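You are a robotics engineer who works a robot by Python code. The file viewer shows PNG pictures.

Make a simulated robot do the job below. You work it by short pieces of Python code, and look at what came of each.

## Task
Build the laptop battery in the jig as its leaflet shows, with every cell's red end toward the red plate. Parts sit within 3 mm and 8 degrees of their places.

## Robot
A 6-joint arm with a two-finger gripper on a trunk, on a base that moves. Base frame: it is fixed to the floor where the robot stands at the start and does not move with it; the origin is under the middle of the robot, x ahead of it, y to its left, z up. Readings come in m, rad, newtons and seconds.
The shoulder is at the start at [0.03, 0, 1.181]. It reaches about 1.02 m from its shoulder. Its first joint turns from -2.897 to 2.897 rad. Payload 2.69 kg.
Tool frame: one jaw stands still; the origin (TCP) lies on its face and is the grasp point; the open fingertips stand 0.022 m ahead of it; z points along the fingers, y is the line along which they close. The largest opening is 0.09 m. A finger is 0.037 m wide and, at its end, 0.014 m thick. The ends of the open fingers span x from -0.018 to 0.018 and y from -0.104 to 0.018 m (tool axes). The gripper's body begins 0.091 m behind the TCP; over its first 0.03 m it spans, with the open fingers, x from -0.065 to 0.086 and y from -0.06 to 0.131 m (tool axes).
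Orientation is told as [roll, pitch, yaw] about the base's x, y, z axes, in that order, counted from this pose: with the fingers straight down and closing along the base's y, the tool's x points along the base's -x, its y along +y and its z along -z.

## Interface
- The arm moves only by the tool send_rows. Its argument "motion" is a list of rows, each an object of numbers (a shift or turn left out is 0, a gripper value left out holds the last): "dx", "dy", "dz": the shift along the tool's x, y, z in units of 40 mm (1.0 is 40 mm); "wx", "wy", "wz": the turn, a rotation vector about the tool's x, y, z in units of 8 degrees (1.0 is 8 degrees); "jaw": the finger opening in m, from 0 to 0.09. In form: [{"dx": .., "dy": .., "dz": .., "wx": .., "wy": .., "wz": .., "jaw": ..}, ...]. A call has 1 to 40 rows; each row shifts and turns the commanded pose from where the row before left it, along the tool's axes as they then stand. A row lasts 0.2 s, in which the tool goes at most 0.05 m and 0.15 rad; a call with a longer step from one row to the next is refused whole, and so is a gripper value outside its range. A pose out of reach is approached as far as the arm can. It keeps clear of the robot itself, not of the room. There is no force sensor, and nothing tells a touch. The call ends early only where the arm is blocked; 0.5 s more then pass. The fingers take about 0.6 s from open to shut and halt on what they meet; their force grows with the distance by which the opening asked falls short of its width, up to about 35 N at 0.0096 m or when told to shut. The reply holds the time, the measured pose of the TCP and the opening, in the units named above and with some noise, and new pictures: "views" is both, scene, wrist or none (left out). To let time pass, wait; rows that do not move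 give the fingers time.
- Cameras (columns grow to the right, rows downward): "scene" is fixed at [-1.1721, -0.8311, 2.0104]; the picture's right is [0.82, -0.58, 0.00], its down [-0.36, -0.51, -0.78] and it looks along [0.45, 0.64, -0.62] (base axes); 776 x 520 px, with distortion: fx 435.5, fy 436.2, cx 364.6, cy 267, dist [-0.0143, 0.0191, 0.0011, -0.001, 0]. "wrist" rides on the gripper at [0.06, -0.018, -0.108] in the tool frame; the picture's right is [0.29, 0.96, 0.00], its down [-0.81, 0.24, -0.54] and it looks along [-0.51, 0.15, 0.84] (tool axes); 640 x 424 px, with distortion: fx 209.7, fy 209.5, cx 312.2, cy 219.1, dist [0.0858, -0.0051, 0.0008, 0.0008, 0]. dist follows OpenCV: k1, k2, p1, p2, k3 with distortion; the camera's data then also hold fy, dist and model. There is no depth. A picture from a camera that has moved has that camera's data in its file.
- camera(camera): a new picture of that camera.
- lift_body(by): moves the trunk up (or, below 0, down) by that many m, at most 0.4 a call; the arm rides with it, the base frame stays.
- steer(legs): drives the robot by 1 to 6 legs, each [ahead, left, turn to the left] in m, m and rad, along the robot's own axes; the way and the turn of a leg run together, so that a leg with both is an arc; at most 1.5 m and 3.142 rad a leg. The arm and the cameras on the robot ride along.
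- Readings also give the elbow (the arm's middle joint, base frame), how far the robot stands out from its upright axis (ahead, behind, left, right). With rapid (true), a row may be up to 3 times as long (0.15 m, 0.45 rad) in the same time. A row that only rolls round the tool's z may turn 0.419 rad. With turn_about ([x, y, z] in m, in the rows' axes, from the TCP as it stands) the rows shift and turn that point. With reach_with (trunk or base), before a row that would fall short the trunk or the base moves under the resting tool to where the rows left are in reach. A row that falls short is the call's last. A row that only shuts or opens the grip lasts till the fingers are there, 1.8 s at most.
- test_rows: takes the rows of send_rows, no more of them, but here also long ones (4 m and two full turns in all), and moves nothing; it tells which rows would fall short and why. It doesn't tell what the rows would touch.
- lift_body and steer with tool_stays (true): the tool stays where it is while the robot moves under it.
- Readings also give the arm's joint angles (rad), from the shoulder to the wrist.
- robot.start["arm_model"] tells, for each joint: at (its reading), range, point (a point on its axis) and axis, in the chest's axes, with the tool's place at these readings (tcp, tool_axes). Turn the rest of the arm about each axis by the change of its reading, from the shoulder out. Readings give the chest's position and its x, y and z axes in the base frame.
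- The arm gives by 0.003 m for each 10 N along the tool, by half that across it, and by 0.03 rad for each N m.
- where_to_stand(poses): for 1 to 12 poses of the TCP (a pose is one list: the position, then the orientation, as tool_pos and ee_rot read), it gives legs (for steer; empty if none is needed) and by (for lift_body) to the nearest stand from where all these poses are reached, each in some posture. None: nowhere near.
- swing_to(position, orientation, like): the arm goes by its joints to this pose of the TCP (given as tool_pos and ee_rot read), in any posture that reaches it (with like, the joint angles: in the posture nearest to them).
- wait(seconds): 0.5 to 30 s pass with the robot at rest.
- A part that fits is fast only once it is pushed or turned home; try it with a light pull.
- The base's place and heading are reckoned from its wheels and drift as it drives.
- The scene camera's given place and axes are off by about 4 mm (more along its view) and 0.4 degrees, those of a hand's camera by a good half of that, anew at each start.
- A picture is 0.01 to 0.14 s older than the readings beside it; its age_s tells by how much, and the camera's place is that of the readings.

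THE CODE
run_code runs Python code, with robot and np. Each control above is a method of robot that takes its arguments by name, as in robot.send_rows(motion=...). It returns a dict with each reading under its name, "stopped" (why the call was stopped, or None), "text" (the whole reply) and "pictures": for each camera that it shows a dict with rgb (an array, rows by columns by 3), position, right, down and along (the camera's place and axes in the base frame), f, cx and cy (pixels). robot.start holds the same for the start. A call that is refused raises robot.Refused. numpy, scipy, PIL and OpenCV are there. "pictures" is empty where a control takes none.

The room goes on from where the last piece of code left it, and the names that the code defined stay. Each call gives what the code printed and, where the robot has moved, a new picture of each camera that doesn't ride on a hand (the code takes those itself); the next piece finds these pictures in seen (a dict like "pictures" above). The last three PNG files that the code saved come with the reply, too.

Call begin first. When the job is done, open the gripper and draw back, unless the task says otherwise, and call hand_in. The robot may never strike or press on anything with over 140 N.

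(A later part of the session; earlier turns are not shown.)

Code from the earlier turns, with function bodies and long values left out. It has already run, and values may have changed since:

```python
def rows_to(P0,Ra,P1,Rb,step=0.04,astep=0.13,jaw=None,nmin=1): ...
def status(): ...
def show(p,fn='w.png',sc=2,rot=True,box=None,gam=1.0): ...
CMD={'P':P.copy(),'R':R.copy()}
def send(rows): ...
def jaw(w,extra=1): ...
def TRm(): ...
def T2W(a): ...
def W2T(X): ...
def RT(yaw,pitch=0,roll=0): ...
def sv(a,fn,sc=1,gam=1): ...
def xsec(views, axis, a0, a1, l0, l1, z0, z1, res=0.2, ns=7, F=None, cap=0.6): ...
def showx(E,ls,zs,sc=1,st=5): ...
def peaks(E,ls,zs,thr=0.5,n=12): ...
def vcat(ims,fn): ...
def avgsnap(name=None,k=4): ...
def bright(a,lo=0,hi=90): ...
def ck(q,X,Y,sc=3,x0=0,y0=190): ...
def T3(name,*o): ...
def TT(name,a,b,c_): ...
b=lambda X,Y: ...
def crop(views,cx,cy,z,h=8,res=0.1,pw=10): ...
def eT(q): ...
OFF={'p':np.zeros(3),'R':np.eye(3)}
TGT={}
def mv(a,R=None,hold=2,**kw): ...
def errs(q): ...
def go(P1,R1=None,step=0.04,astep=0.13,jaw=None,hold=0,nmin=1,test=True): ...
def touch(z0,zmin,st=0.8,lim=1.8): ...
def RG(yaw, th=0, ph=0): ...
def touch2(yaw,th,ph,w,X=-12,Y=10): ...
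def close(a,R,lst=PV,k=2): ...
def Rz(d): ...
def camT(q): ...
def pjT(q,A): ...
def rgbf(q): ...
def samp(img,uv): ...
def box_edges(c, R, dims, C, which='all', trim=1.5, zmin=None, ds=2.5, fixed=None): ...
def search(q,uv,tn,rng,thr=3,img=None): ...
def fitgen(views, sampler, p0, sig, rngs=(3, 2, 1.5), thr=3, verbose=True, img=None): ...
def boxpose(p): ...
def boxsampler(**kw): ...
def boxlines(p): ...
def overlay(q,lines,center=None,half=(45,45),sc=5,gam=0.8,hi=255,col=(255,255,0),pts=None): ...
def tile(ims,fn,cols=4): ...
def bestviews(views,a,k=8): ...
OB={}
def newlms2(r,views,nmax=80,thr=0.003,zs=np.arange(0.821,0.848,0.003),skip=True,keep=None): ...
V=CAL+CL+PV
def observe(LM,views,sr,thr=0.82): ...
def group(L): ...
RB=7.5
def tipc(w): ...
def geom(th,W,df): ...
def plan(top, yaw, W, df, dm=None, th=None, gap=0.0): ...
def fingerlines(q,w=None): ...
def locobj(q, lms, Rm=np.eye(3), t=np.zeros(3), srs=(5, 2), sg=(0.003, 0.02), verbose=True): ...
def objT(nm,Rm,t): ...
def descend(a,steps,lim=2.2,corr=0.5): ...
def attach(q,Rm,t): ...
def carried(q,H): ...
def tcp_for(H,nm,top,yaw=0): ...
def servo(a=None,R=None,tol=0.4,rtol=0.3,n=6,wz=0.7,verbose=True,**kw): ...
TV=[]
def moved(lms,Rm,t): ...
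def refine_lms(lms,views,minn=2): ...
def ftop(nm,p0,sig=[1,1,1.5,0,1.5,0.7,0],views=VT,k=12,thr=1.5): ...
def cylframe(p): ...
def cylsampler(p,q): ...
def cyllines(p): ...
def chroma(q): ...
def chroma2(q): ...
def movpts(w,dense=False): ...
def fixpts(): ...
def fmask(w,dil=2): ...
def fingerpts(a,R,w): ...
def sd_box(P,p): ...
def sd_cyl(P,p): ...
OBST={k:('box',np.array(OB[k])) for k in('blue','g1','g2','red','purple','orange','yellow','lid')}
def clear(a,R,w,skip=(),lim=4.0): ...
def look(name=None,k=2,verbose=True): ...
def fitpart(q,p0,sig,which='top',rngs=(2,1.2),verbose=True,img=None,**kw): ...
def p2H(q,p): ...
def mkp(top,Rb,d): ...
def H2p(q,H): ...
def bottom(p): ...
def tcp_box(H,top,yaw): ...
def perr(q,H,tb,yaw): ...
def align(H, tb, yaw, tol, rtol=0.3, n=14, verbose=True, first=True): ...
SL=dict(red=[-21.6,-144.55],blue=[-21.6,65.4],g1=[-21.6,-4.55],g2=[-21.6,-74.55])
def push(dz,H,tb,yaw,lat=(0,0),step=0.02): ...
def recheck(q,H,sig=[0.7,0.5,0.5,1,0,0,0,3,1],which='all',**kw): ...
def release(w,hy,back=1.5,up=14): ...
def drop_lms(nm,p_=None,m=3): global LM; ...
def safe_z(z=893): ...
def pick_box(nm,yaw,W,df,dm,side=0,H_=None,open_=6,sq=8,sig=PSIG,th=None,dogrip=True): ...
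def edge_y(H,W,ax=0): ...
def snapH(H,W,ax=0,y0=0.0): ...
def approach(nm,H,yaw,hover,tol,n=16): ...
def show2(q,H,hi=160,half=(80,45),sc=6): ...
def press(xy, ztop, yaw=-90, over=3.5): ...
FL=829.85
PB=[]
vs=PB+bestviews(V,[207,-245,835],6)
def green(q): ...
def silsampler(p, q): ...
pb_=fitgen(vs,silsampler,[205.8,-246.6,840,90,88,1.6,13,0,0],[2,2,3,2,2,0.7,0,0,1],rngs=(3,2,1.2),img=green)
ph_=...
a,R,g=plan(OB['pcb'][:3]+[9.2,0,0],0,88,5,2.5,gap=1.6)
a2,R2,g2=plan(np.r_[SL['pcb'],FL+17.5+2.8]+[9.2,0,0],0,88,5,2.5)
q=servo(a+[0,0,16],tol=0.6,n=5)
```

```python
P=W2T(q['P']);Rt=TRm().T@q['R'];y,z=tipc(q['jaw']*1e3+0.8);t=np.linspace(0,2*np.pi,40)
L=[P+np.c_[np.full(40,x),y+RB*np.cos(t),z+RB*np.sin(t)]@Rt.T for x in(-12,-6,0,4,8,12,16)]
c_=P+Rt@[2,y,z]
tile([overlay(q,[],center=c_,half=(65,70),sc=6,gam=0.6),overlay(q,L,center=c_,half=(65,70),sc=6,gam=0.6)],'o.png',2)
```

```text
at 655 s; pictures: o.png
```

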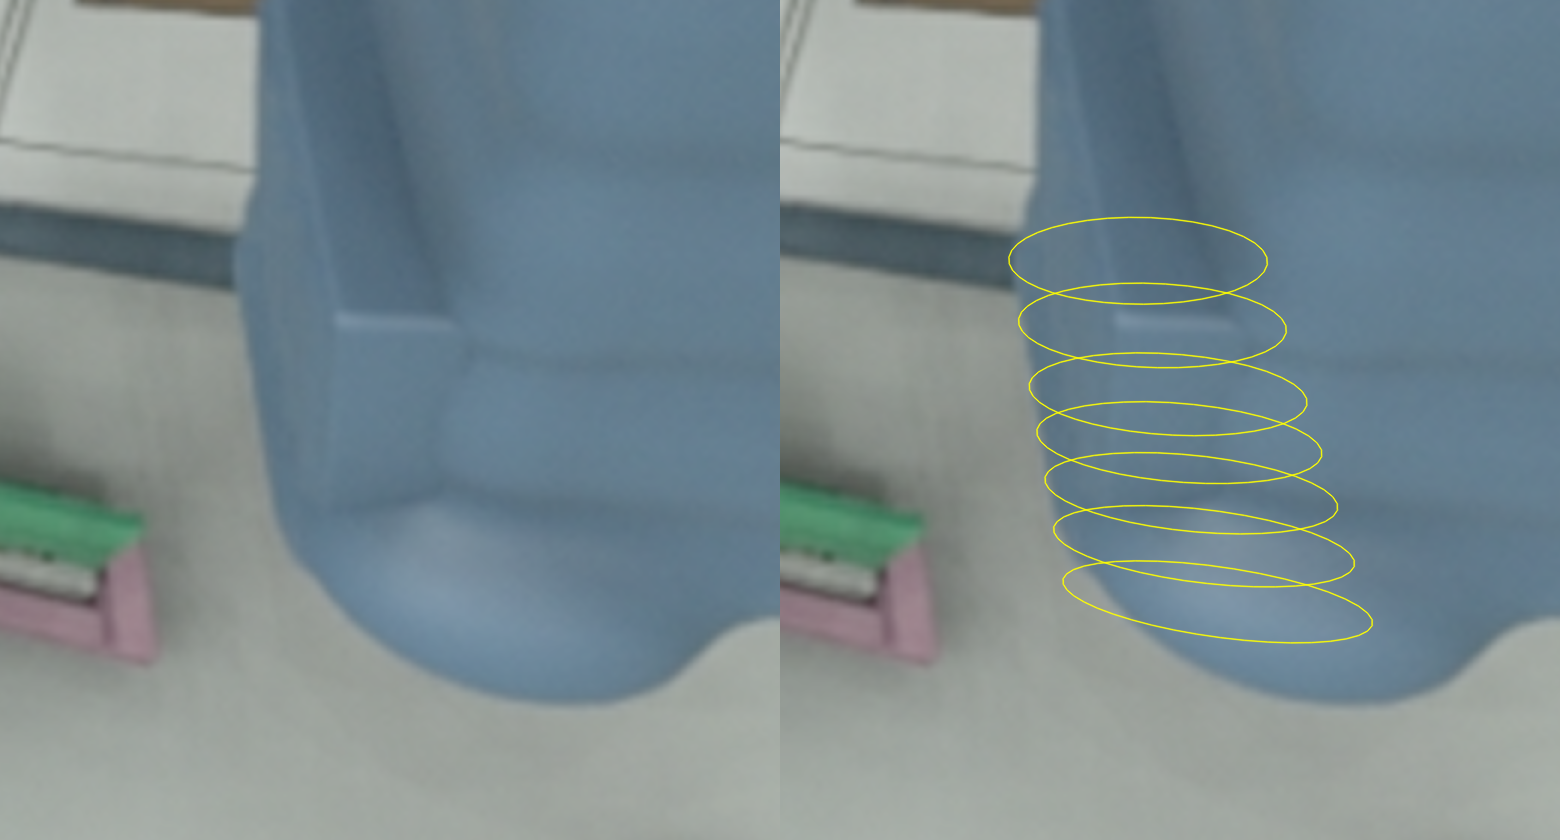

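```python
def tipc(w):
    y=-(w+0.8+RB);return y,-82.5+np.sqrt(93.5**2-(y+48.6)**2)
a,R,g=plan(OB['pcb'][:3]+[8.3,0,0],0,88,5,2.5,gap=1.7);print(a,g,clear(a,R,89.6))
q=servo(a+[0,0,12],R,tol=0.6,n=4)
q,ok=descend(a,[8,4,0]);assert ok
q=servo(a-g['hy']*1.3,tol=0.6,n=4);qb=q
def outline(p,q):
    c_,R,d=boxpose(p);C=camT(q)[0];cl=R.T@(C-c_);E=[]
    for e in box_edges(c_,R,d,C,trim=1,ds=1.5):
        b,dd=[k for k in range(3) if k!=e[1]]
        if (e[0][b]*cl[b]>d[b]/2)!=(e[0][dd]*cl[dd]>d[dd]/2): E.append(e)
    Ul=np.array([e[0] for e in E]);ax=np.array([e[1] for e in E])
    def f(p):
        c_,R,d=boxpose(p);return c_+(Ul*d/2)@R.T,R.T[ax]
    return f
p_=OB['pcb'].copy();p_[6]=13
pb=fitgen([q],outline,p_,[0.4,0.4,0,0.5,0,0,2,0,0],rngs=(2,1.2),img=green)
print(jaw((g['w']-2)*1e-3,2));print(jaw((g['w']-8)*1e-3,2))
q=look(k=3);pa=fitgen([q],outline,pb,[0.7,0.7,0.2,1,0,0,0,4,0.5],rngs=(2,1.2),img=green)
tile([overlay(qq,L_,center=pp[:3],half=(100,45),sc=4) for qq,pp,L_ in((qb,pb,[]),(qb,pb,boxlines(pb)),(q,pa,[]),(q,pa,boxlines(pa)))],'o.png',2)
```

```text
[ 213.77   -204.5428  857.0103] {'w': 85.6, 'th': 12.1, 'dm': np.float64(2.5), 'hy': array([0., 1., 0.])} [('fixed', 'pcb', 1.8), ('moving', 'pcb', 2.3)]
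servo 0 at [ 214.16 -204.72  869.81] err [ 0.39 -0.18  0.8 ] [ 0.02 -0.14 -0.24] inl 215 sd [0.07 0.05 0.07] w 0.0897
  dz 8 err [0.56 0.66 0.07] [ 0.01 -0.15 -0.23] w 0.0897 inl 208
  dz 4 err [0.09 0.58 0.36] [ 0.01 -0.14 -0.23] w 0.0897 inl 212
  dz 0 err [ 0.1  -0.25  0.1 ] [ 0.02 -0.13 -0.23] w 0.0897 inl 203
servo 0 at [ 213.86 -206.06  857.37] err [ 0.09 -0.21  0.36] [ 0.05 -0.15 -0.2 ] inl 205 sd [0.08 0.05 0.07] w 0.0897
fit [ 205.53 -246.95  840.5    89.96   87.8     2.     11.45    0.      0.  ] sd [0.05 0.06 0.   0.08 0.   0.   0.2  0.   0.  ] n 57 med 0.33
0.0856
0.0852
inl 205 T [ 214.26 -206.42  857.06] rpyT [12.16  0.03 -0.28] sd [0.07 0.05 0.07] vs reading [ 0.9  0.5 -0.7] vs cmd [ 1.9  0.1 -2.2] w 0.0852
fit [ 205.8  -246.75  840.5    89.92   87.8     2.     11.45    0.99   -0.08] sd [0.1  0.25 0.2  0.22 0.   0.   0.   0.45 0.46] n 50 med 0.28
at 662 s; pictures: scene, o.png
```

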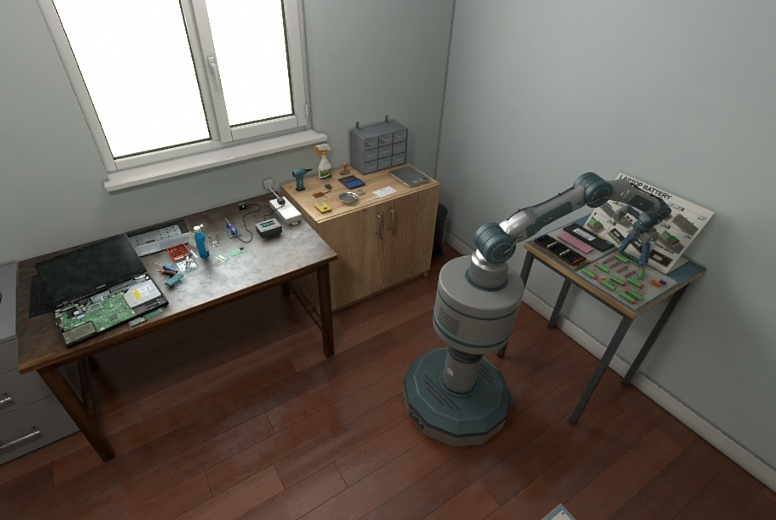

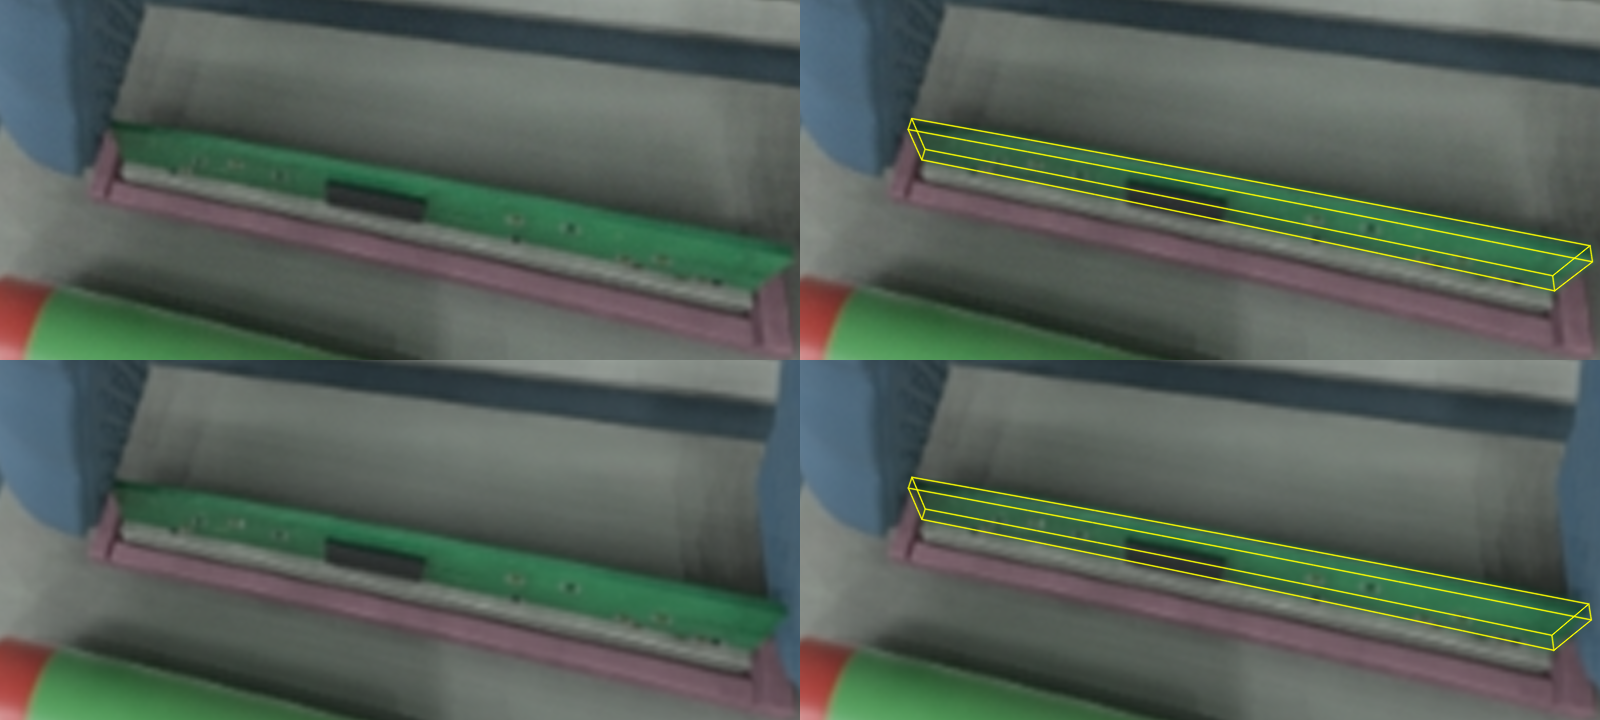

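```python
H=p2H(q,pa);print(edge_y(H,88))
a1=TGT['a'].copy();mv(a1+[0,0,8],step=0.003,hold=0);mv(a1+[0,0,36],step=0.008)
mv([205,-300,895],step=0.02)
def pcbfit(q,H):
    pe=H2p(q,H);pe[6]=11.45;pf=fitgen([q],outline,pe,[0.7,0.7,0.15,1,0,0,0,6,0.5],rngs=(2,1.2),img=green,verbose=False)
    pe[6]=pf[6]=17.5;print('  in-hand change',(pf-pe)[[0,1,2,3,7,8]].round(2),'bottom',(bottom(pf)-bottom(pe)).round(2));return pf
q=look(k=3);pf=pcbfit(q,H);print(pf.round(2))
pfoot=np.r_[bottom(pf)+boxpose(pf)[1][:,2]*6,pf[3],88,6,6,pf[7:9]]
pf2=fitpart(q,pfoot,[0.5,0.7,0,0.3,0,0,0,0,0],which='all');print(pf2-pfoot)
tile([overlay(q,L_,center=pf[:3],half=(100,45),sc=4) for L_ in([],boxlines(pfoot))],'o.png',2)
```

```text
0.07676496538156385
inl 224 T [ 206.96 -299.57  895.16] rpyT [12.16  0.04 -0.29] sd [0.06 0.04 0.06] vs reading [-0.7  0.1 -0. ] vs cmd [ 3.4  1.1 -2.1] w 0.0852
  in-hand change [-0.5   0.3  -0.02  0.06 -1.91 -0.07] bottom [ 0.08  0.32 -0.02]
[ 197.98 -339.59  878.59   89.97   87.8     2.     17.5    -0.91   -0.15]
fit [ 198.45 -339.68  867.09   89.96   88.      6.      6.     -0.91   -0.15] sd [0.03 0.11 0.   0.07 0.   0.   0.   0.   0.  ] n 74 med 0.36
[ 0.2935 -0.1179  0.     -0.0104  0.      0.      0.      0.      0.    ]
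at 666 s; pictures: scene, o.png
```

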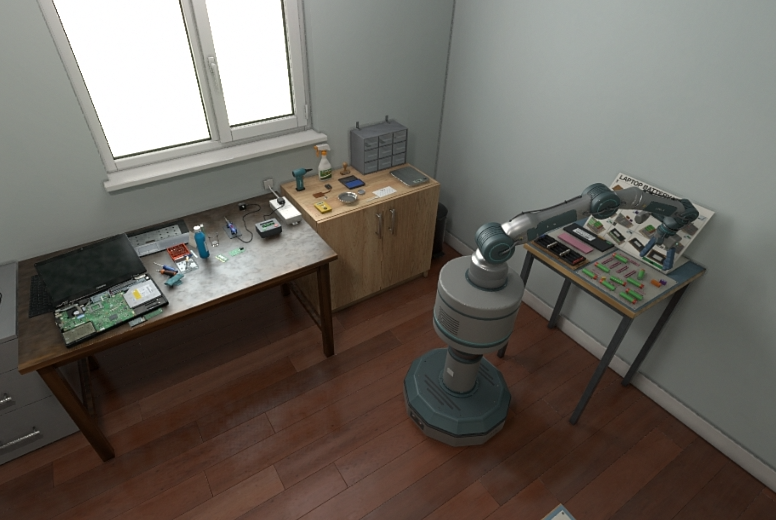

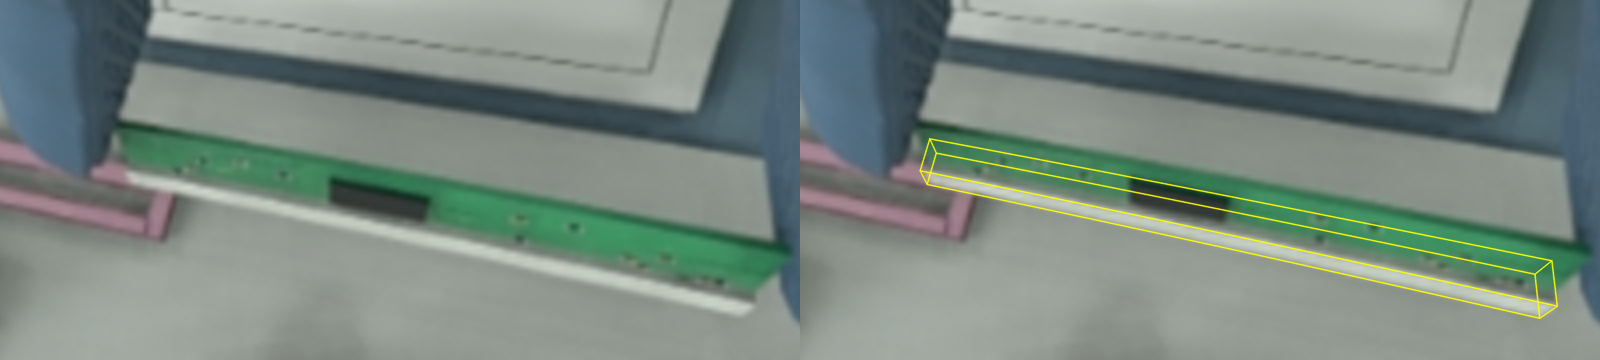

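```python
pe=H2p(q,H);pe[6]=17.5
H=snapH(p2H(q,0.4*pe+0.6*pf),88)
q,ok,tb=approach('pcb',H,90,7.2,[0.25,0.3,0.8],n=24)
pf=pcbfit(q,H)
if ok:
    q,e,eb=push(4.0,H,tb,90);pf=pcbfit(q,H)
show2(q,H,half=(100,45),sc=4.0.__int__())
```

```text
servo 1 at [ 29.12  58.24 878.19] err [-0.71 -0.54 -0.81] [-0.04  0.04  0.14] inl 193 sd [0.03 0.03 0.06] w 0.0774
    0 [-1.45  0.72 -0.65] [-0.05  0.05  0.14] 166
    1 [0.33 0.18 0.35] [-0.05  0.05  0.15] 172
    2 [0.17 0.05 0.13] [-0.04  0.02  0.15] 167
aligned True
Traceback (most recent call last):
  File "code81", line 5, in <module>
    pf=pcbfit(q,H)
  File "code80", line 6, in pcbfit
    pe=H2p(q,H);pe[6]=11.45;pf=fitgen([q],outline,pe,[0.7,0.7,0.15,1,0,0,0,6,0.5],rngs=(2,1.2),img=green,verbose=False)
                               ~~~~~~^^^^^^^^^^^^^^^^^^^^^^^^^^^^^^^^^^^^^^^^^^^^^^^^^^^^^^^^^^^^^^^^^^^^^^^^^^^^^^^^^^
  File "code44", line 60, in fitgen
    s_=least_squares(res,p[fr],diff_step=None,x_scale=1.0,max_nfev=15);p[fr]=s_.x
  File "code44", line 57, in res
    r=np.concatenate([((pjT(q,f(pp)[0][ok])-m)*nr).sum(1)*w for q,f,m,nr,ok,w in D])/0.35
      ~~~~~~~~~~~~~~^^^^^^^^^^^^^^^^^^^^^^^^^^^^^^^^^^^^^^^^^^^^^^^^^^^^^^^^^^^^^^^^
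ValueError: need at least one array to concatenate
at 674 s; pictures: scene
```

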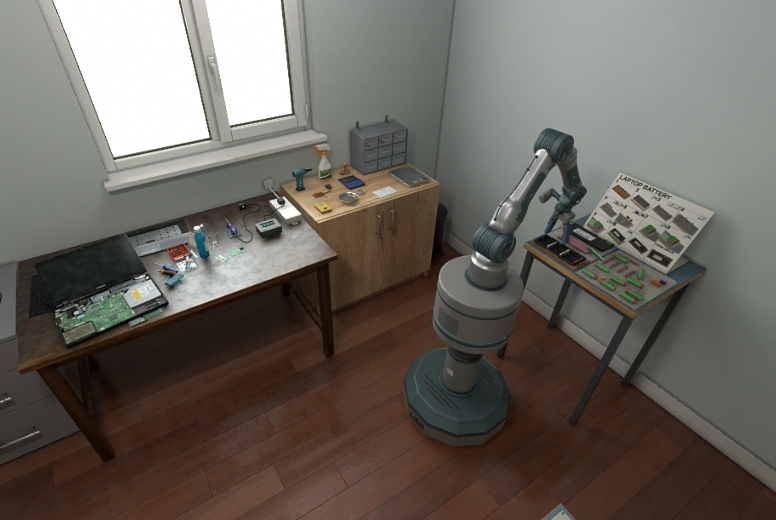

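```python
show(q,'w0.png',2,gam=0.8)
safe_z(920);jaw(0.09)
mv([100,-120,960],RT(0,5));q1=look();show(q1,'w1.png',2,gam=0.8)
sc=robot.camera(camera='scene')['pictures']['scene'];sv(sc['rgb'][190:330,520:720],'s.png',6)
```

```text
inl 293 T [  98.9  -118.81  958.52] rpyT [ 0.08  4.7  -0.16] sd [0.06 0.05 0.05] vs reading [-0.6 -0.  -0.2] vs cmd [-1.2  1.7 -4.1] w 0.0895
at 678 s; pictures: scene, w0.png, w1.png, s.png
```

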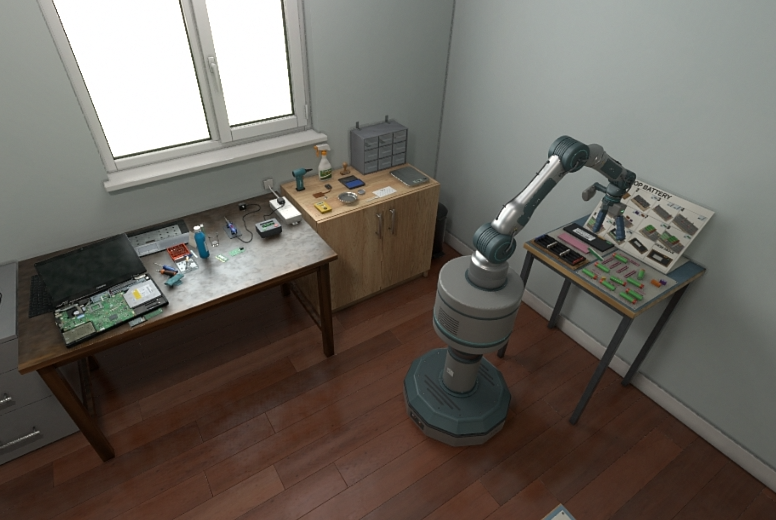

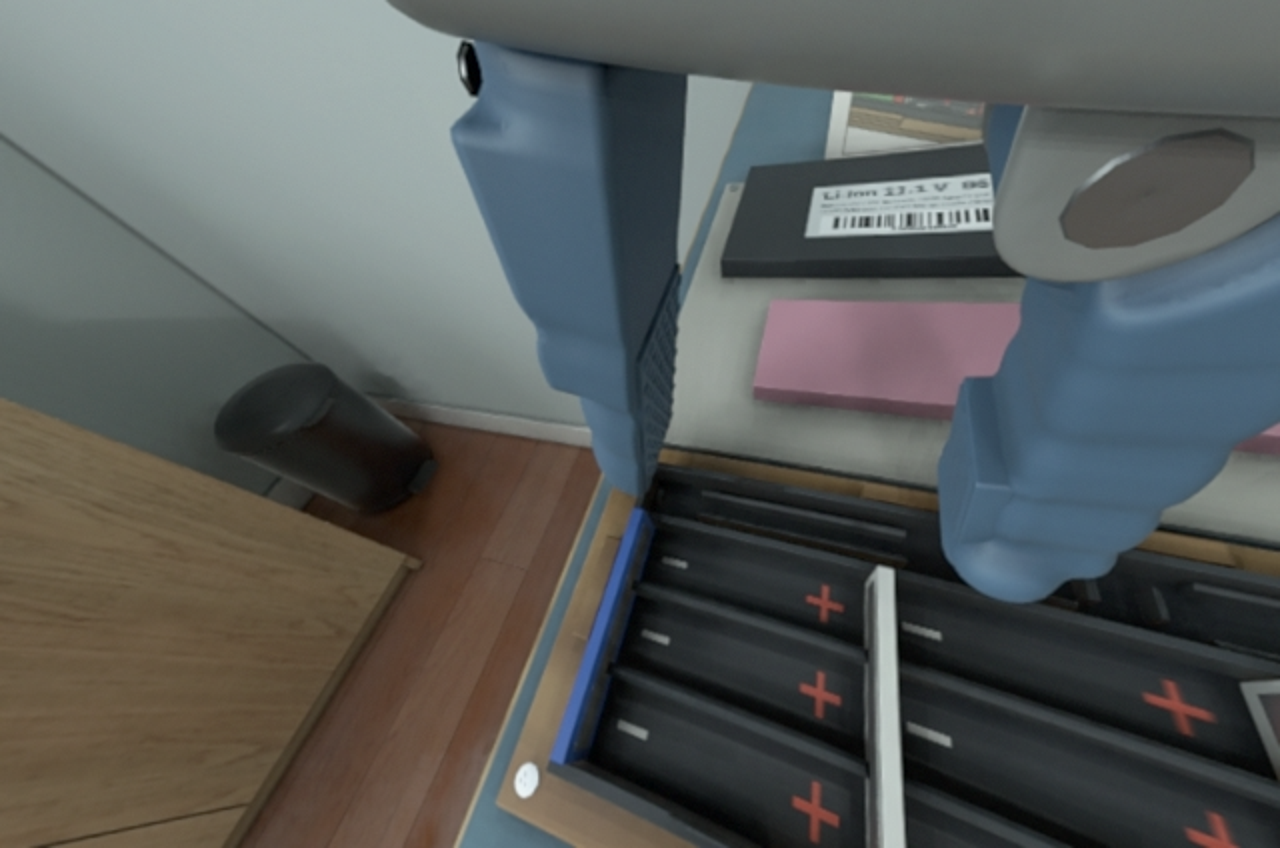

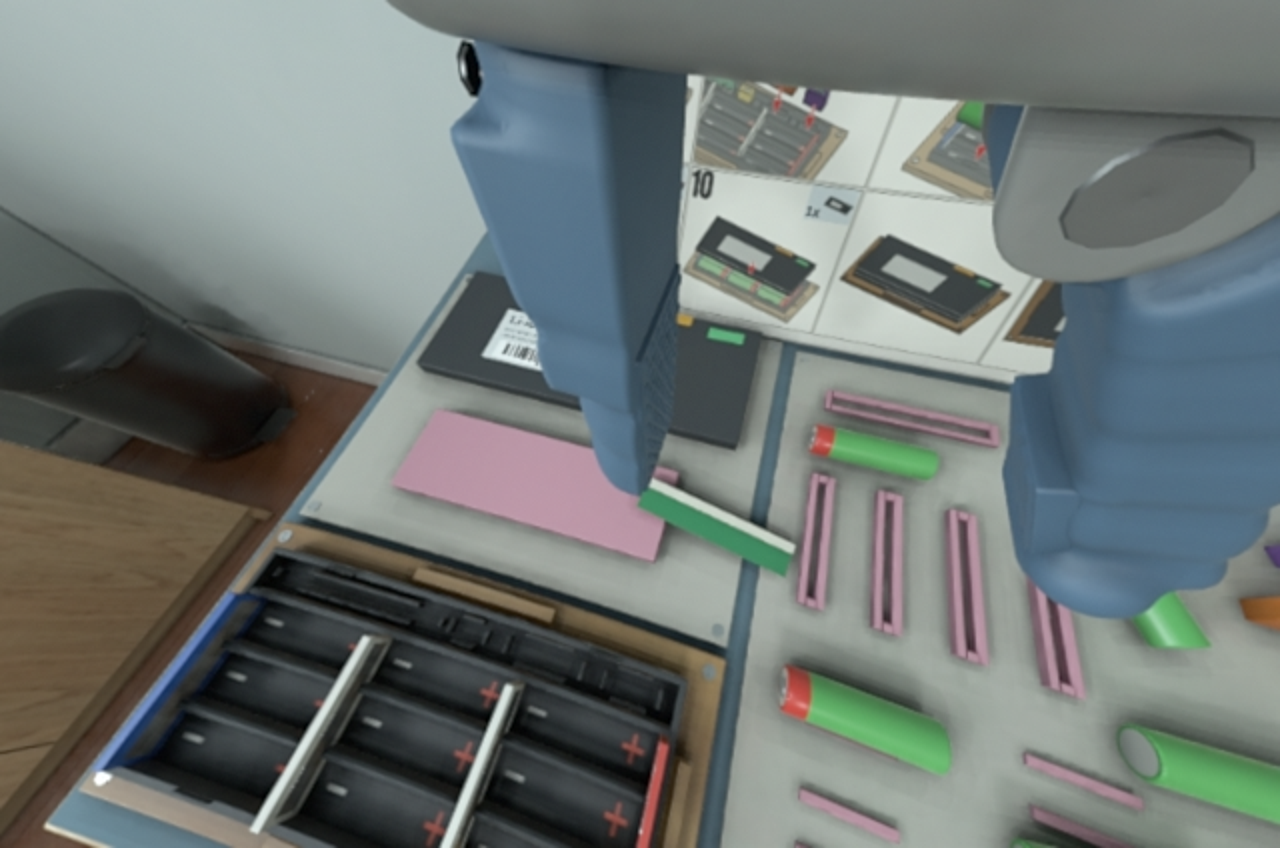

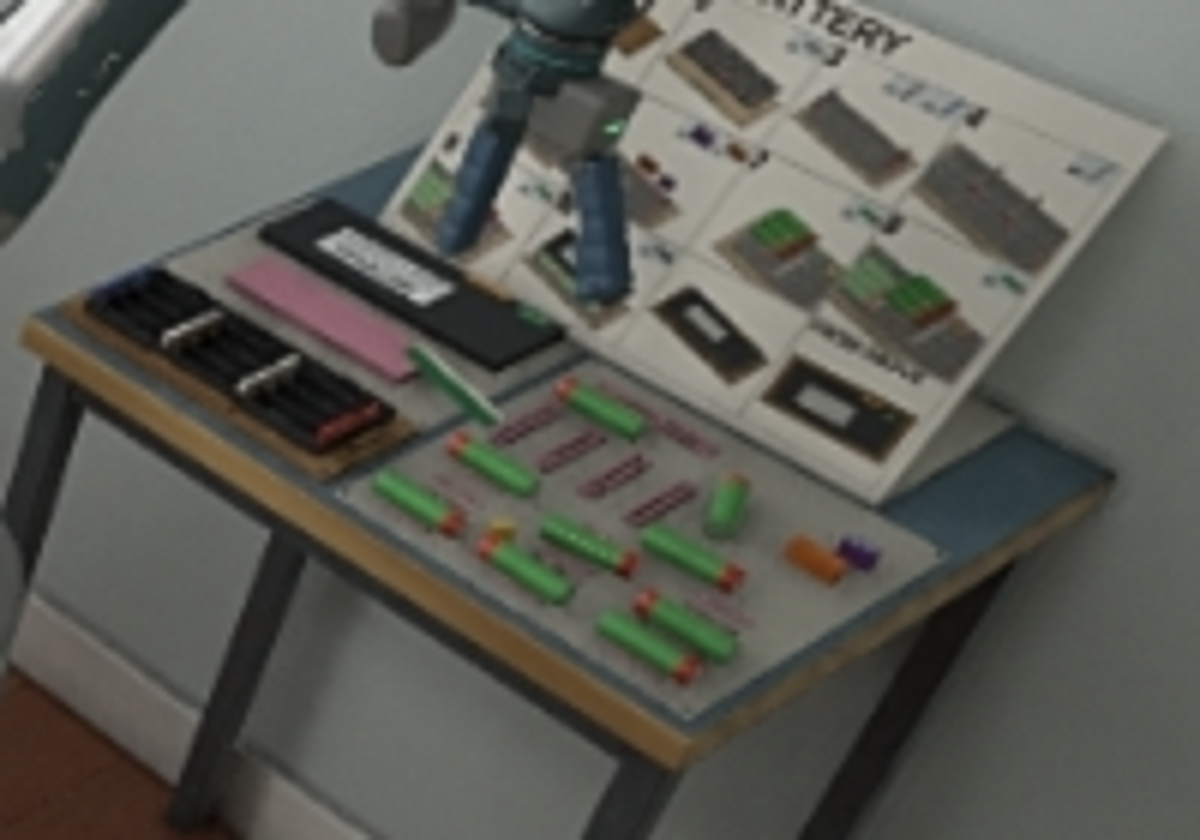

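```python
jaw(0.0)
FV=[]
for a_,R_ in [((140,-130,878),RT(0,-5)),((150,-190,878),RT(0,0))]: close(a_,R_,FV,3)
mv([100,-130,895],RT(90),hold=0)
for a_,R_ in [((90,-95,876),RT(90)),((40,-115,880),RG(90,-15)),((130,-105,876),RT(90))]: close(a_,R_,FV,3)
mv([100,-130,895],RT(0),hold=0);mv([110,-200,895],RT(-90),hold=0)
for a_,R_ in [((110,-200,876),RT(-90))]: close(a_,R_,FV,3)
tile([overlay(q,[],center=[108,-147,830],half=(100,80),sc=3) for q in FV],'o.png',3)
```

```text
0 119 [0.1  0.11 0.14] [ 139.2 -128.5  879.7] [-0.8  1.5  1.7]
1 200 [0.09 0.09 0.1 ] [ 149.  -189.1  878.8] [-1.   0.9  0.8]
2 68 [0.1  0.06 0.05] [ 89.2 -94.  876.3] [-0.8  1.   0.3]
3 140 [0.05 0.05 0.08] [  41.8 -113.9  879.2] [ 1.8  1.1 -0.8]
4 38 [0.1  0.07 0.06] [ 128.8 -105.7  875.4] [-1.2 -0.7 -0.6]
5 68 [0.07 0.06 0.11] [ 110.4 -199.9  877.7] [0.4 0.1 1.7]
at 695 s; pictures: scene, o.png
```

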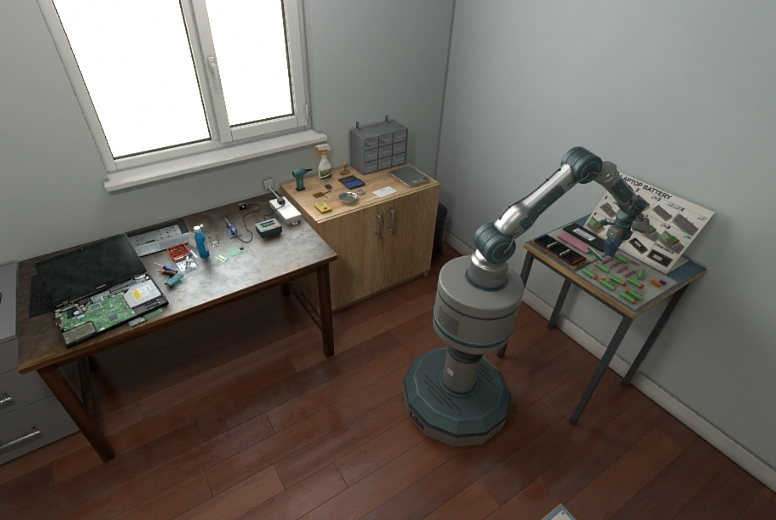

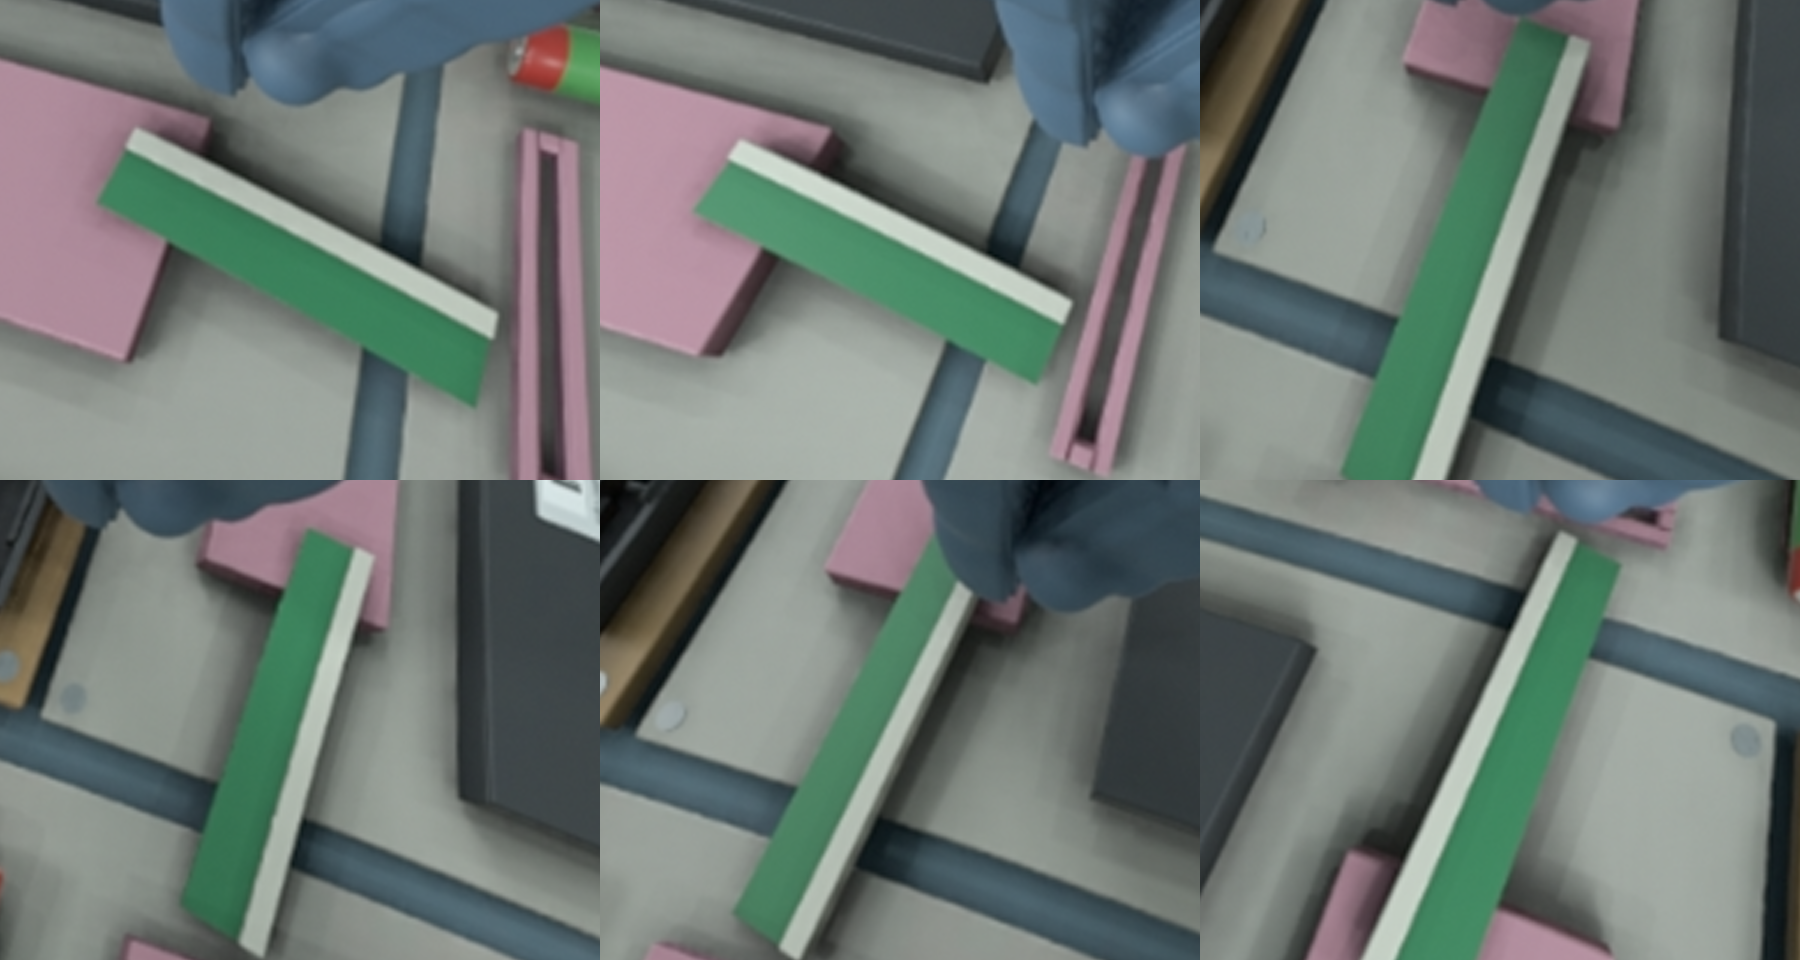

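```python
def tuv(q,center,half,sc,X,Y):
    uv0=pjT(q,center);u0=int(round(uv0[0]))-half[0];v0=int(round(uv0[1]))-half[1]
    X=X%(2*half[0]*sc);Y=Y%(2*half[1]*sc)
    return q,np.array([u0+(2*half[0]*sc-X-0.5)/sc-0.5,v0+(2*half[1]*sc-Y-0.5)/sc-0.5])
tv=lambda k,X,Y: tuv(FV[k],[108,-147,830],(100,80),3,X,Y)
T3('L foot bottom',tv(0,135,128),tv(1,739,138),tv(2,1591,43),tv(3,374,556))
T3('L foot top',tv(0,125,148),tv(1,727,160),tv(2,1569,35),tv(3,355,547))
T3('L board top',tv(0,98,203),tv(1,696,211),tv(2,1520,18),tv(3,309,529))
T3('R board top',tv(0,476,408),tv(1,1038,385),tv(3,182,906),tv(4,734,913),tv(5,1621,565))
T3('R foot top',tv(0,493,339),tv(1,1065,325),tv(3,240,940),tv(4,779,946),tv(5,1577,538))
T3('R foot bottom',tv(0,498,314),tv(1,1072,302),tv(3,263,957),tv(5,1561,530))
T3('riser FR',tv(0,211,119),tv(1,832,130),tv(2,1618,130),tv(3,386,629));T3('riser NR',tv(0,128,361),tv(1,699,356),tv(2,1405,68),tv(3,198,562))
vs=bestviews(TV+FV,[103,-40,832],10)+FV
OB['riser']=fitgen(vs,boxsampler(which='top'),[103.2,-39.4,832.5,90,154,44,9],[2,2,2,1,4,2,0],rngs=(4,3,2,1.2));OBST['riser']=('box',OB['riser'])
```

```text
L foot bottom [ 117.9 -104.7  840.5] 0.6
L foot top [ 112.9 -104.1  839.5] 0.3
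L board top [ 101.  -102.6  836.4] 0.4
R board top [  89.8 -188.4  824.1] 0.4
R foot top [ 102.  -190.4  827.3] 1.1
R foot bottom [ 106.5 -190.9  828.9] 0.3
riser FR [ 128.  -119.3  831.7] 0.6
riser NR [  76.3 -119.4  829.4] 2.4
fit [102.06 -39.33 832.3   90.01 159.85  51.73   9.  ] sd [0.02 0.02 0.03 0.02 0.03 0.03 0.  ] n 741 med 0.3
at 695 s; pictures: none, as the robot has not moved
```

```python
OBST.pop('pcb',None)
eL=np.array([100.9,-102.6,834.5]);eR=np.array([89.7,-188.4,823.0])   # lower corner of the board's top edge
ax=(eL-eR)/np.linalg.norm(eL-eR);fw=np.cross(ax,[0,0,1]);fw/=np.linalg.norm(fw);upv=np.cross(fw,ax);print(ax,fw,upv)
Rr=RG(79.8,-20);Rt=TRm().T@Rr
Ec=eR+ax*((-141.0-eR[1])/ax[1]);print(Ec)
def tcp_ramp(E,gap,ztip):
    # face passes `gap` in front of E; lowest (outer) tip edge at height ztip
    nrm=-Rt[:,1];P=E-nrm*gap;low=lambda P:(P+Rt@[0,11.6,22])[2]
    return P+Rt[:,2]*((ztip-low(P))/Rt[2,2])
a=tcp_ramp(Ec,2.0,824.0);print(a,clear(a,Rr,60),'inner edge',a+Rt@[0,0,22])
safe_z(900);mv([100,-150,900],RT(0),hold=0);mv([a[0]-3,a[1],890],Rr,hold=0);jaw(0.06);status()
q=servo(a+[-3,0,14],tol=0.7,n=4);q=servo(a+[-2,0,4],tol=0.6,n=3)
tile([overlay(q,fingerlines(q)+[np.array([eL,eR])],center=[108,-147,830],half=(110,90),sc=5)],'o.png',1)
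```

```text
[0.1283 0.9829 0.1317] [ 0.9916 -0.1294  0.    ] [-0.0171 -0.1306  0.9913]
[  95.8874 -141.      829.3531]
[  86.8836 -139.38    848.6407] [('fixed', 'mat', 1.0), ('fixed', 'riser', 0.5)] inner edge [  94.2891 -140.7124  827.9674]
t 702.6 pos [ 0.5765 -0.1443  0.8911] rpy [-20.05   0.29  76.09] w 0.0599 q [ 0.26  0.45  0.    2.01  0.01  0.33 -1.59]
servo 0 at [  83.52 -139.75  862.01] err [-0.36 -0.37 -0.63] [-0.14 -0.1  -0.16] inl 155 sd [0.06 0.05 0.06] w 0.0599
servo 2 at [  85.44 -139.32  852.8 ] err [0.55 0.06 0.16] [-0.13 -0.09 -0.14] inl 152 sd [0.06 0.05 0.08] w 0.0599
at 705 s; pictures: scene, o.png
```

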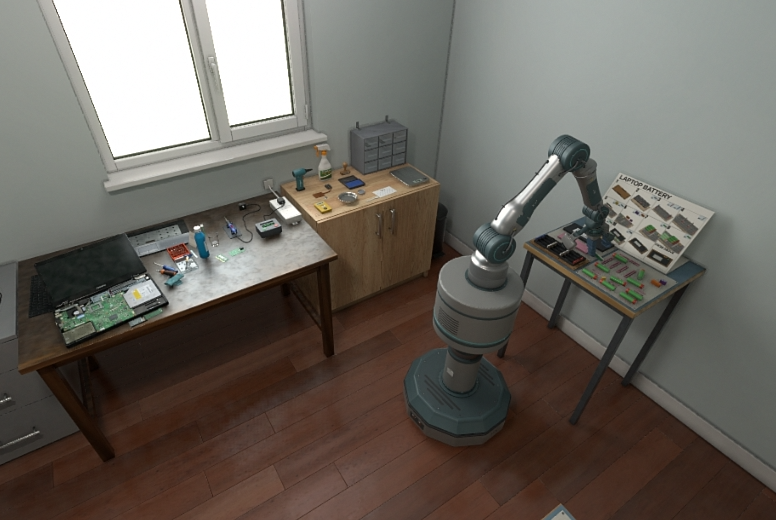

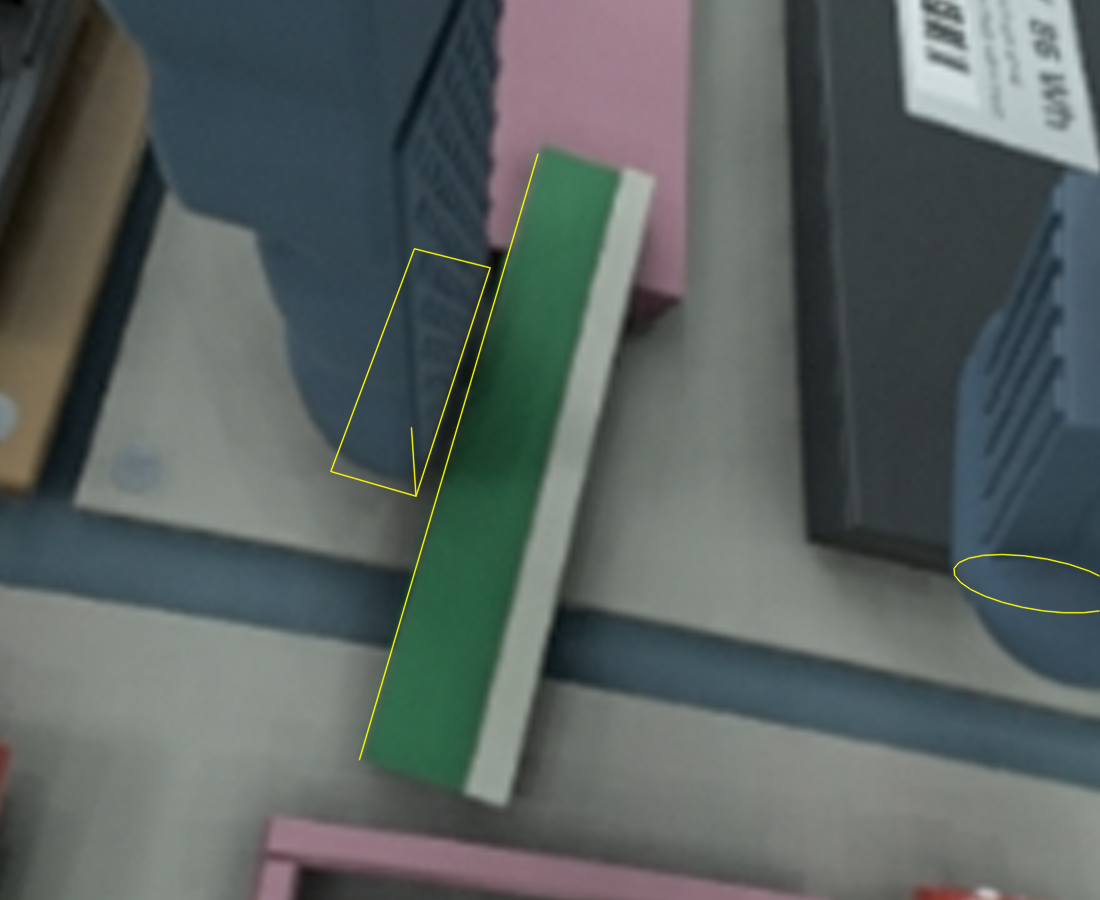

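```python
a=a+[0,-0.7,0]
mv(a+[-1,0,0],step=0.002);q=look()
a_c=a+fw*2.3
mv(a_c,step=0.002);q0=look()
def path(pts,R=None,hold=2):
    rows=[];P0,Ra=CMD['P'],CMD['R']
    for i,a_ in enumerate(pts):
        R_=TGT['R'] if R is None else R[i]
        P1=T2W(a_)+OFF['p'];R1=OFF['R']@R_;rows+=rows_to(P0,Ra,P1,R1);P0,Ra=P1,R1
    send(rows+[{'dx':0.0}]*hold);CMD['P'],CMD['R']=P0,Ra;TGT['a'],TGT['R']=np.array(pts[-1]),R_
def arc(an,extra): return a_c+upv*17.6*np.sin(np.radians(an))+fw*(17.6*(1-np.cos(np.radians(an)))+extra)
path([arc(an,an/30*2.6) for an in(7.5,15,22.5,30)]);q=look()
tile([overlay(qq,[],center=[108,-147,830],half=(90,90),sc=4) for qq in(q0,q)],'o.png',2)
```

```text
inl 141 T [  85.61 -139.15  849.34] rpyT [-20.03   0.11  80.15] sd [0.06 0.05 0.07] vs reading [-1.6 -0.3 -0.8] vs cmd [-0.5  1.3 -2.1] w 0.0599
inl 142 T [  89.36 -139.93  849.56] rpyT [-20.03   0.08  80.13] sd [0.06 0.05 0.08] vs reading [-0.2  0.  -1. ] vs cmd [-0.1  0.8 -1.9] w 0.0599
inl 165 T [  94.8  -141.32  858.17] rpyT [-20.05   0.07  80.12] sd [0.06 0.04 0.06] vs reading [-0.6 -0.2 -1.2] vs cmd [ 0.6  1.2 -2. ] w 0.0599
at 709 s; pictures: scene, o.png
```

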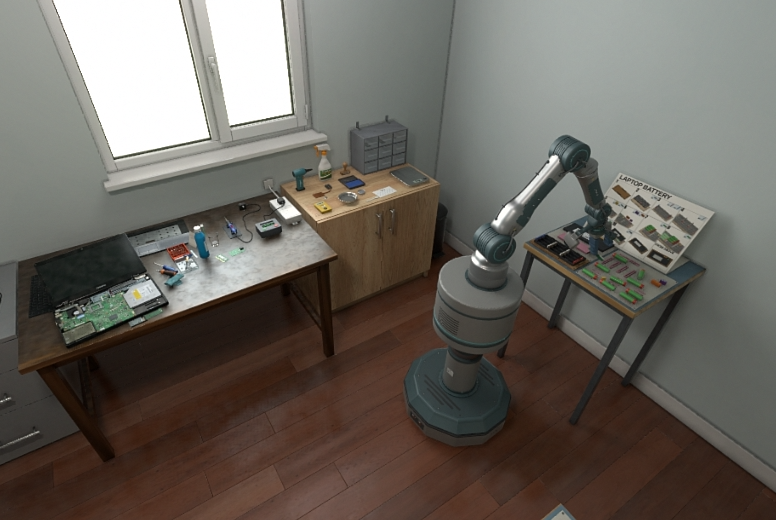

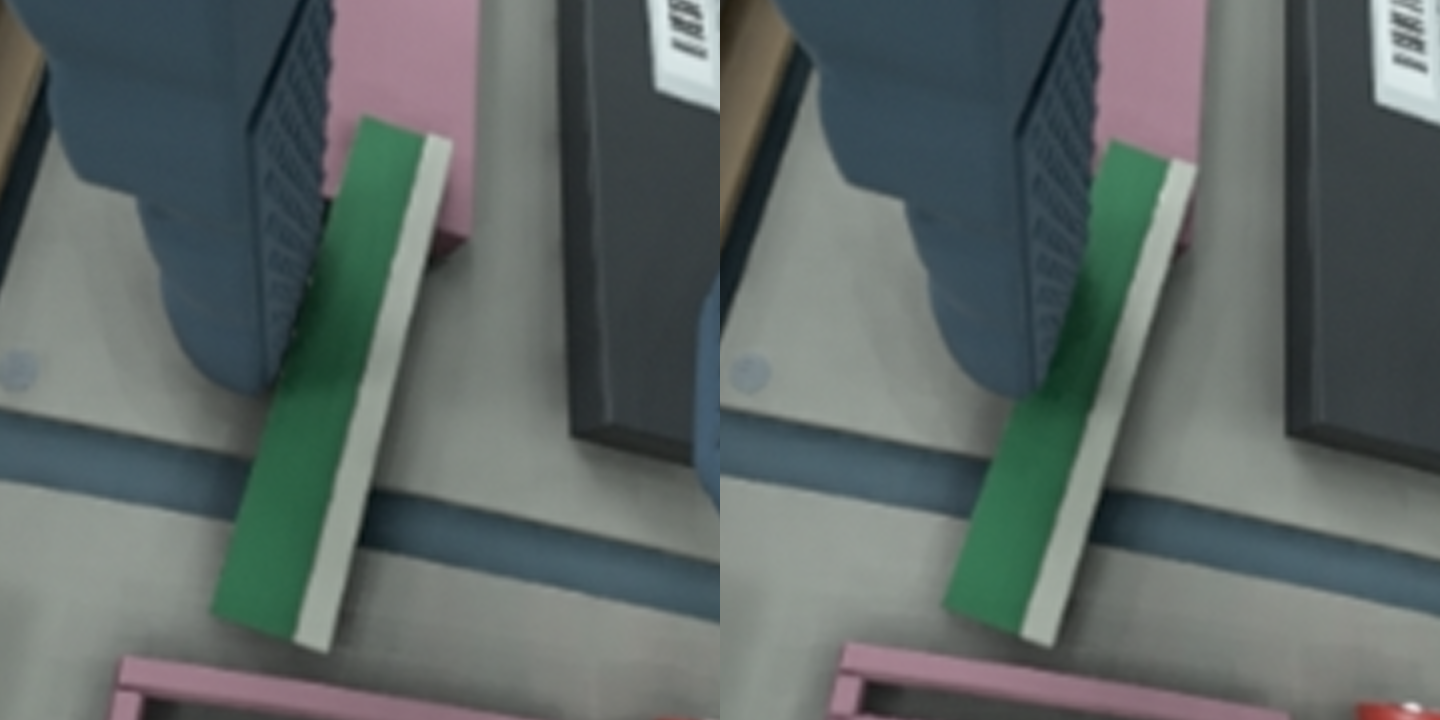

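```python
def pcbframe(p): # origin: middle of the foot's bottom; axes: length, t (towards the back), s (up the board); p[3] yaw of length, p[4] slope, p[5] roll (0 lying, 90 standing)
    l=Rz(p[3])@[np.cos(np.radians(p[4])),0,np.sin(np.radians(p[4]))]
    f=np.cross(l,[0,0,1]);f/=np.linalg.norm(f);u=np.cross(f,l);r=np.radians(p[5])
    s_=-f*np.cos(r)+u*np.sin(r);t_=f*np.sin(r)+u*np.cos(r)
    return np.array(p[:3]),np.stack([l,t_,s_],1)
def pcbboxes(p):
    o,R=pcbframe(p);fh,fw_,bt,Ht=p[6:10]
    return [(o+R[:,2]*fh/2,R,np.array([88,fw_,fh])),(o+R[:,2]*(fh+Ht)/2,R,np.array([88,bt,Ht-fh]))]
def pcbsampler(p,q):
    C=camT(q)[0];B=pcbboxes(p);Es=[]
    for k,(c_,R,d) in enumerate(B):
        cl=R.T@(C-c_);oc,oR,od=B[1-k]
        for e in box_edges(c_,R,d,C,trim=0.8,ds=1.5):
            b,dd=[j for j in range(3) if j!=e[1]]
            sil=(e[0][b]*cl[b]>d[b]/2)!=(e[0][dd]*cl[dd]>d[dd]/2)
            if k==1 and e[0][2]==-1 and e[1]!=2: 
                if not(e[1]==0 and e[0][1]*cl[1]>d[1]/2): continue
            elif not sil: continue
            X=c_+R@(e[0]*d/2);dv=(C-X)/np.linalg.norm(C-X)
            l=np.abs((X+np.arange(0.4,20,0.4)[:,None]*dv-oc)@oR)-od/2
            if (l.max(1)<-0.02).any(): continue
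            Es.append((k,e[0],e[1]))
    def f(p):
        B=pcbboxes(p);A=np.zeros((len(Es),3));Tn=A.copy()
        for k,(c_,R,d) in enumerate(B):
            m=ks==k;A[m]=c_+(Ul[m]*d/2)@R.T;Tn[m]=R.T[axs[m]]
        return A,Tn
    ks=np.array([e[0] for e in Es]);Ul=np.array([e[1] for e in Es]);axs=np.array([e[2] for e in Es])
    return f
def pcblines(p):
    L=[]
    for c_,R,d in pcbboxes(p):
        for ax_ in range(3):
            b,e=[k for k in range(3) if k!=ax_]
            for sb in(-1,1):
                for se in(-1,1):
                    u=np.zeros((10,3));u[:,ax_]=np.linspace(-1,1,10);u[:,b]=sb;u[:,e]=se;L.append(c_+(u*d/2)@R.T)
    return L
pp=fitgen(FV,pcbsampler,[112.6,-147.6,832,82.5,7.8,-9,5,5.6,2,17.5],[1,1,1,1,1,3,1,0.5,0.3,0.5],rngs=(2,1.5,1.2))
mv(TGT['a']+[-4,0,10],step=0.005);mv([90,-100,880],RG(85,-10));qa=look(k=3);mv([125,-110,880],RG(88,0));qb=look(k=3);mv([50,-110,880],RG(88,-10));qc=look(k=3)
pq=fitgen([qa,qb,qc],pcbsampler,pp+[3,0,0,-2,0,0,0,0,0,0],[3,3,1,3,1,3,0,0,0,0],rngs=(4,3,2,1.2))
tile([overlay(qq,pcblines(p_),center=[108,-147,830],half=(100,80),sc=3) for qq,p_ in((FV[0],pp),(FV[3],pp),(FV[5],pp),(qa,pq),(qb,pq),(qc,pq))],'o.png',3)
```

```text
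fit [ 112.8  -147.61  831.83   82.67    7.94   -6.92    4.96    5.14    1.96   17.81] sd [0.02 0.03 0.1  0.03 0.11 0.42 0.04 0.2  0.17 0.03] n 560 med 0.41
inl 156 T [ 89.75 -97.79 879.29] rpyT [-9.93  0.05 85.23] sd [0.07 0.04 0.05] vs reading [-1.4 -2.2 -0.3] vs cmd [-0.5  2.6 -3.5] w 0.0599
inl 106 T [ 125.93 -107.36  880.2 ] rpyT [ 0.15 -0.14 88.04] sd [0.08 0.06 0.06] vs reading [ 0.3 -0.1  0. ] vs cmd [ 0.7  3.  -2.6] w 0.0599
inl 80 T [  51.62 -106.93  879.47] rpyT [-9.93 -0.16 88.2 ] sd [0.07 0.06 0.09] vs reading [-0.2 -0.7 -1. ] vs cmd [ 1.4  3.5 -3.4] w 0.0599
fit [ 117.63 -148.83  831.7    80.47    7.42   -5.62    4.96    5.14    1.96   17.81] sd [0.03 0.04 0.13 0.05 0.19 0.64 0.   0.   0.   0.  ] n 274 med 0.58
at 713 s; pictures: scene, o.png
```

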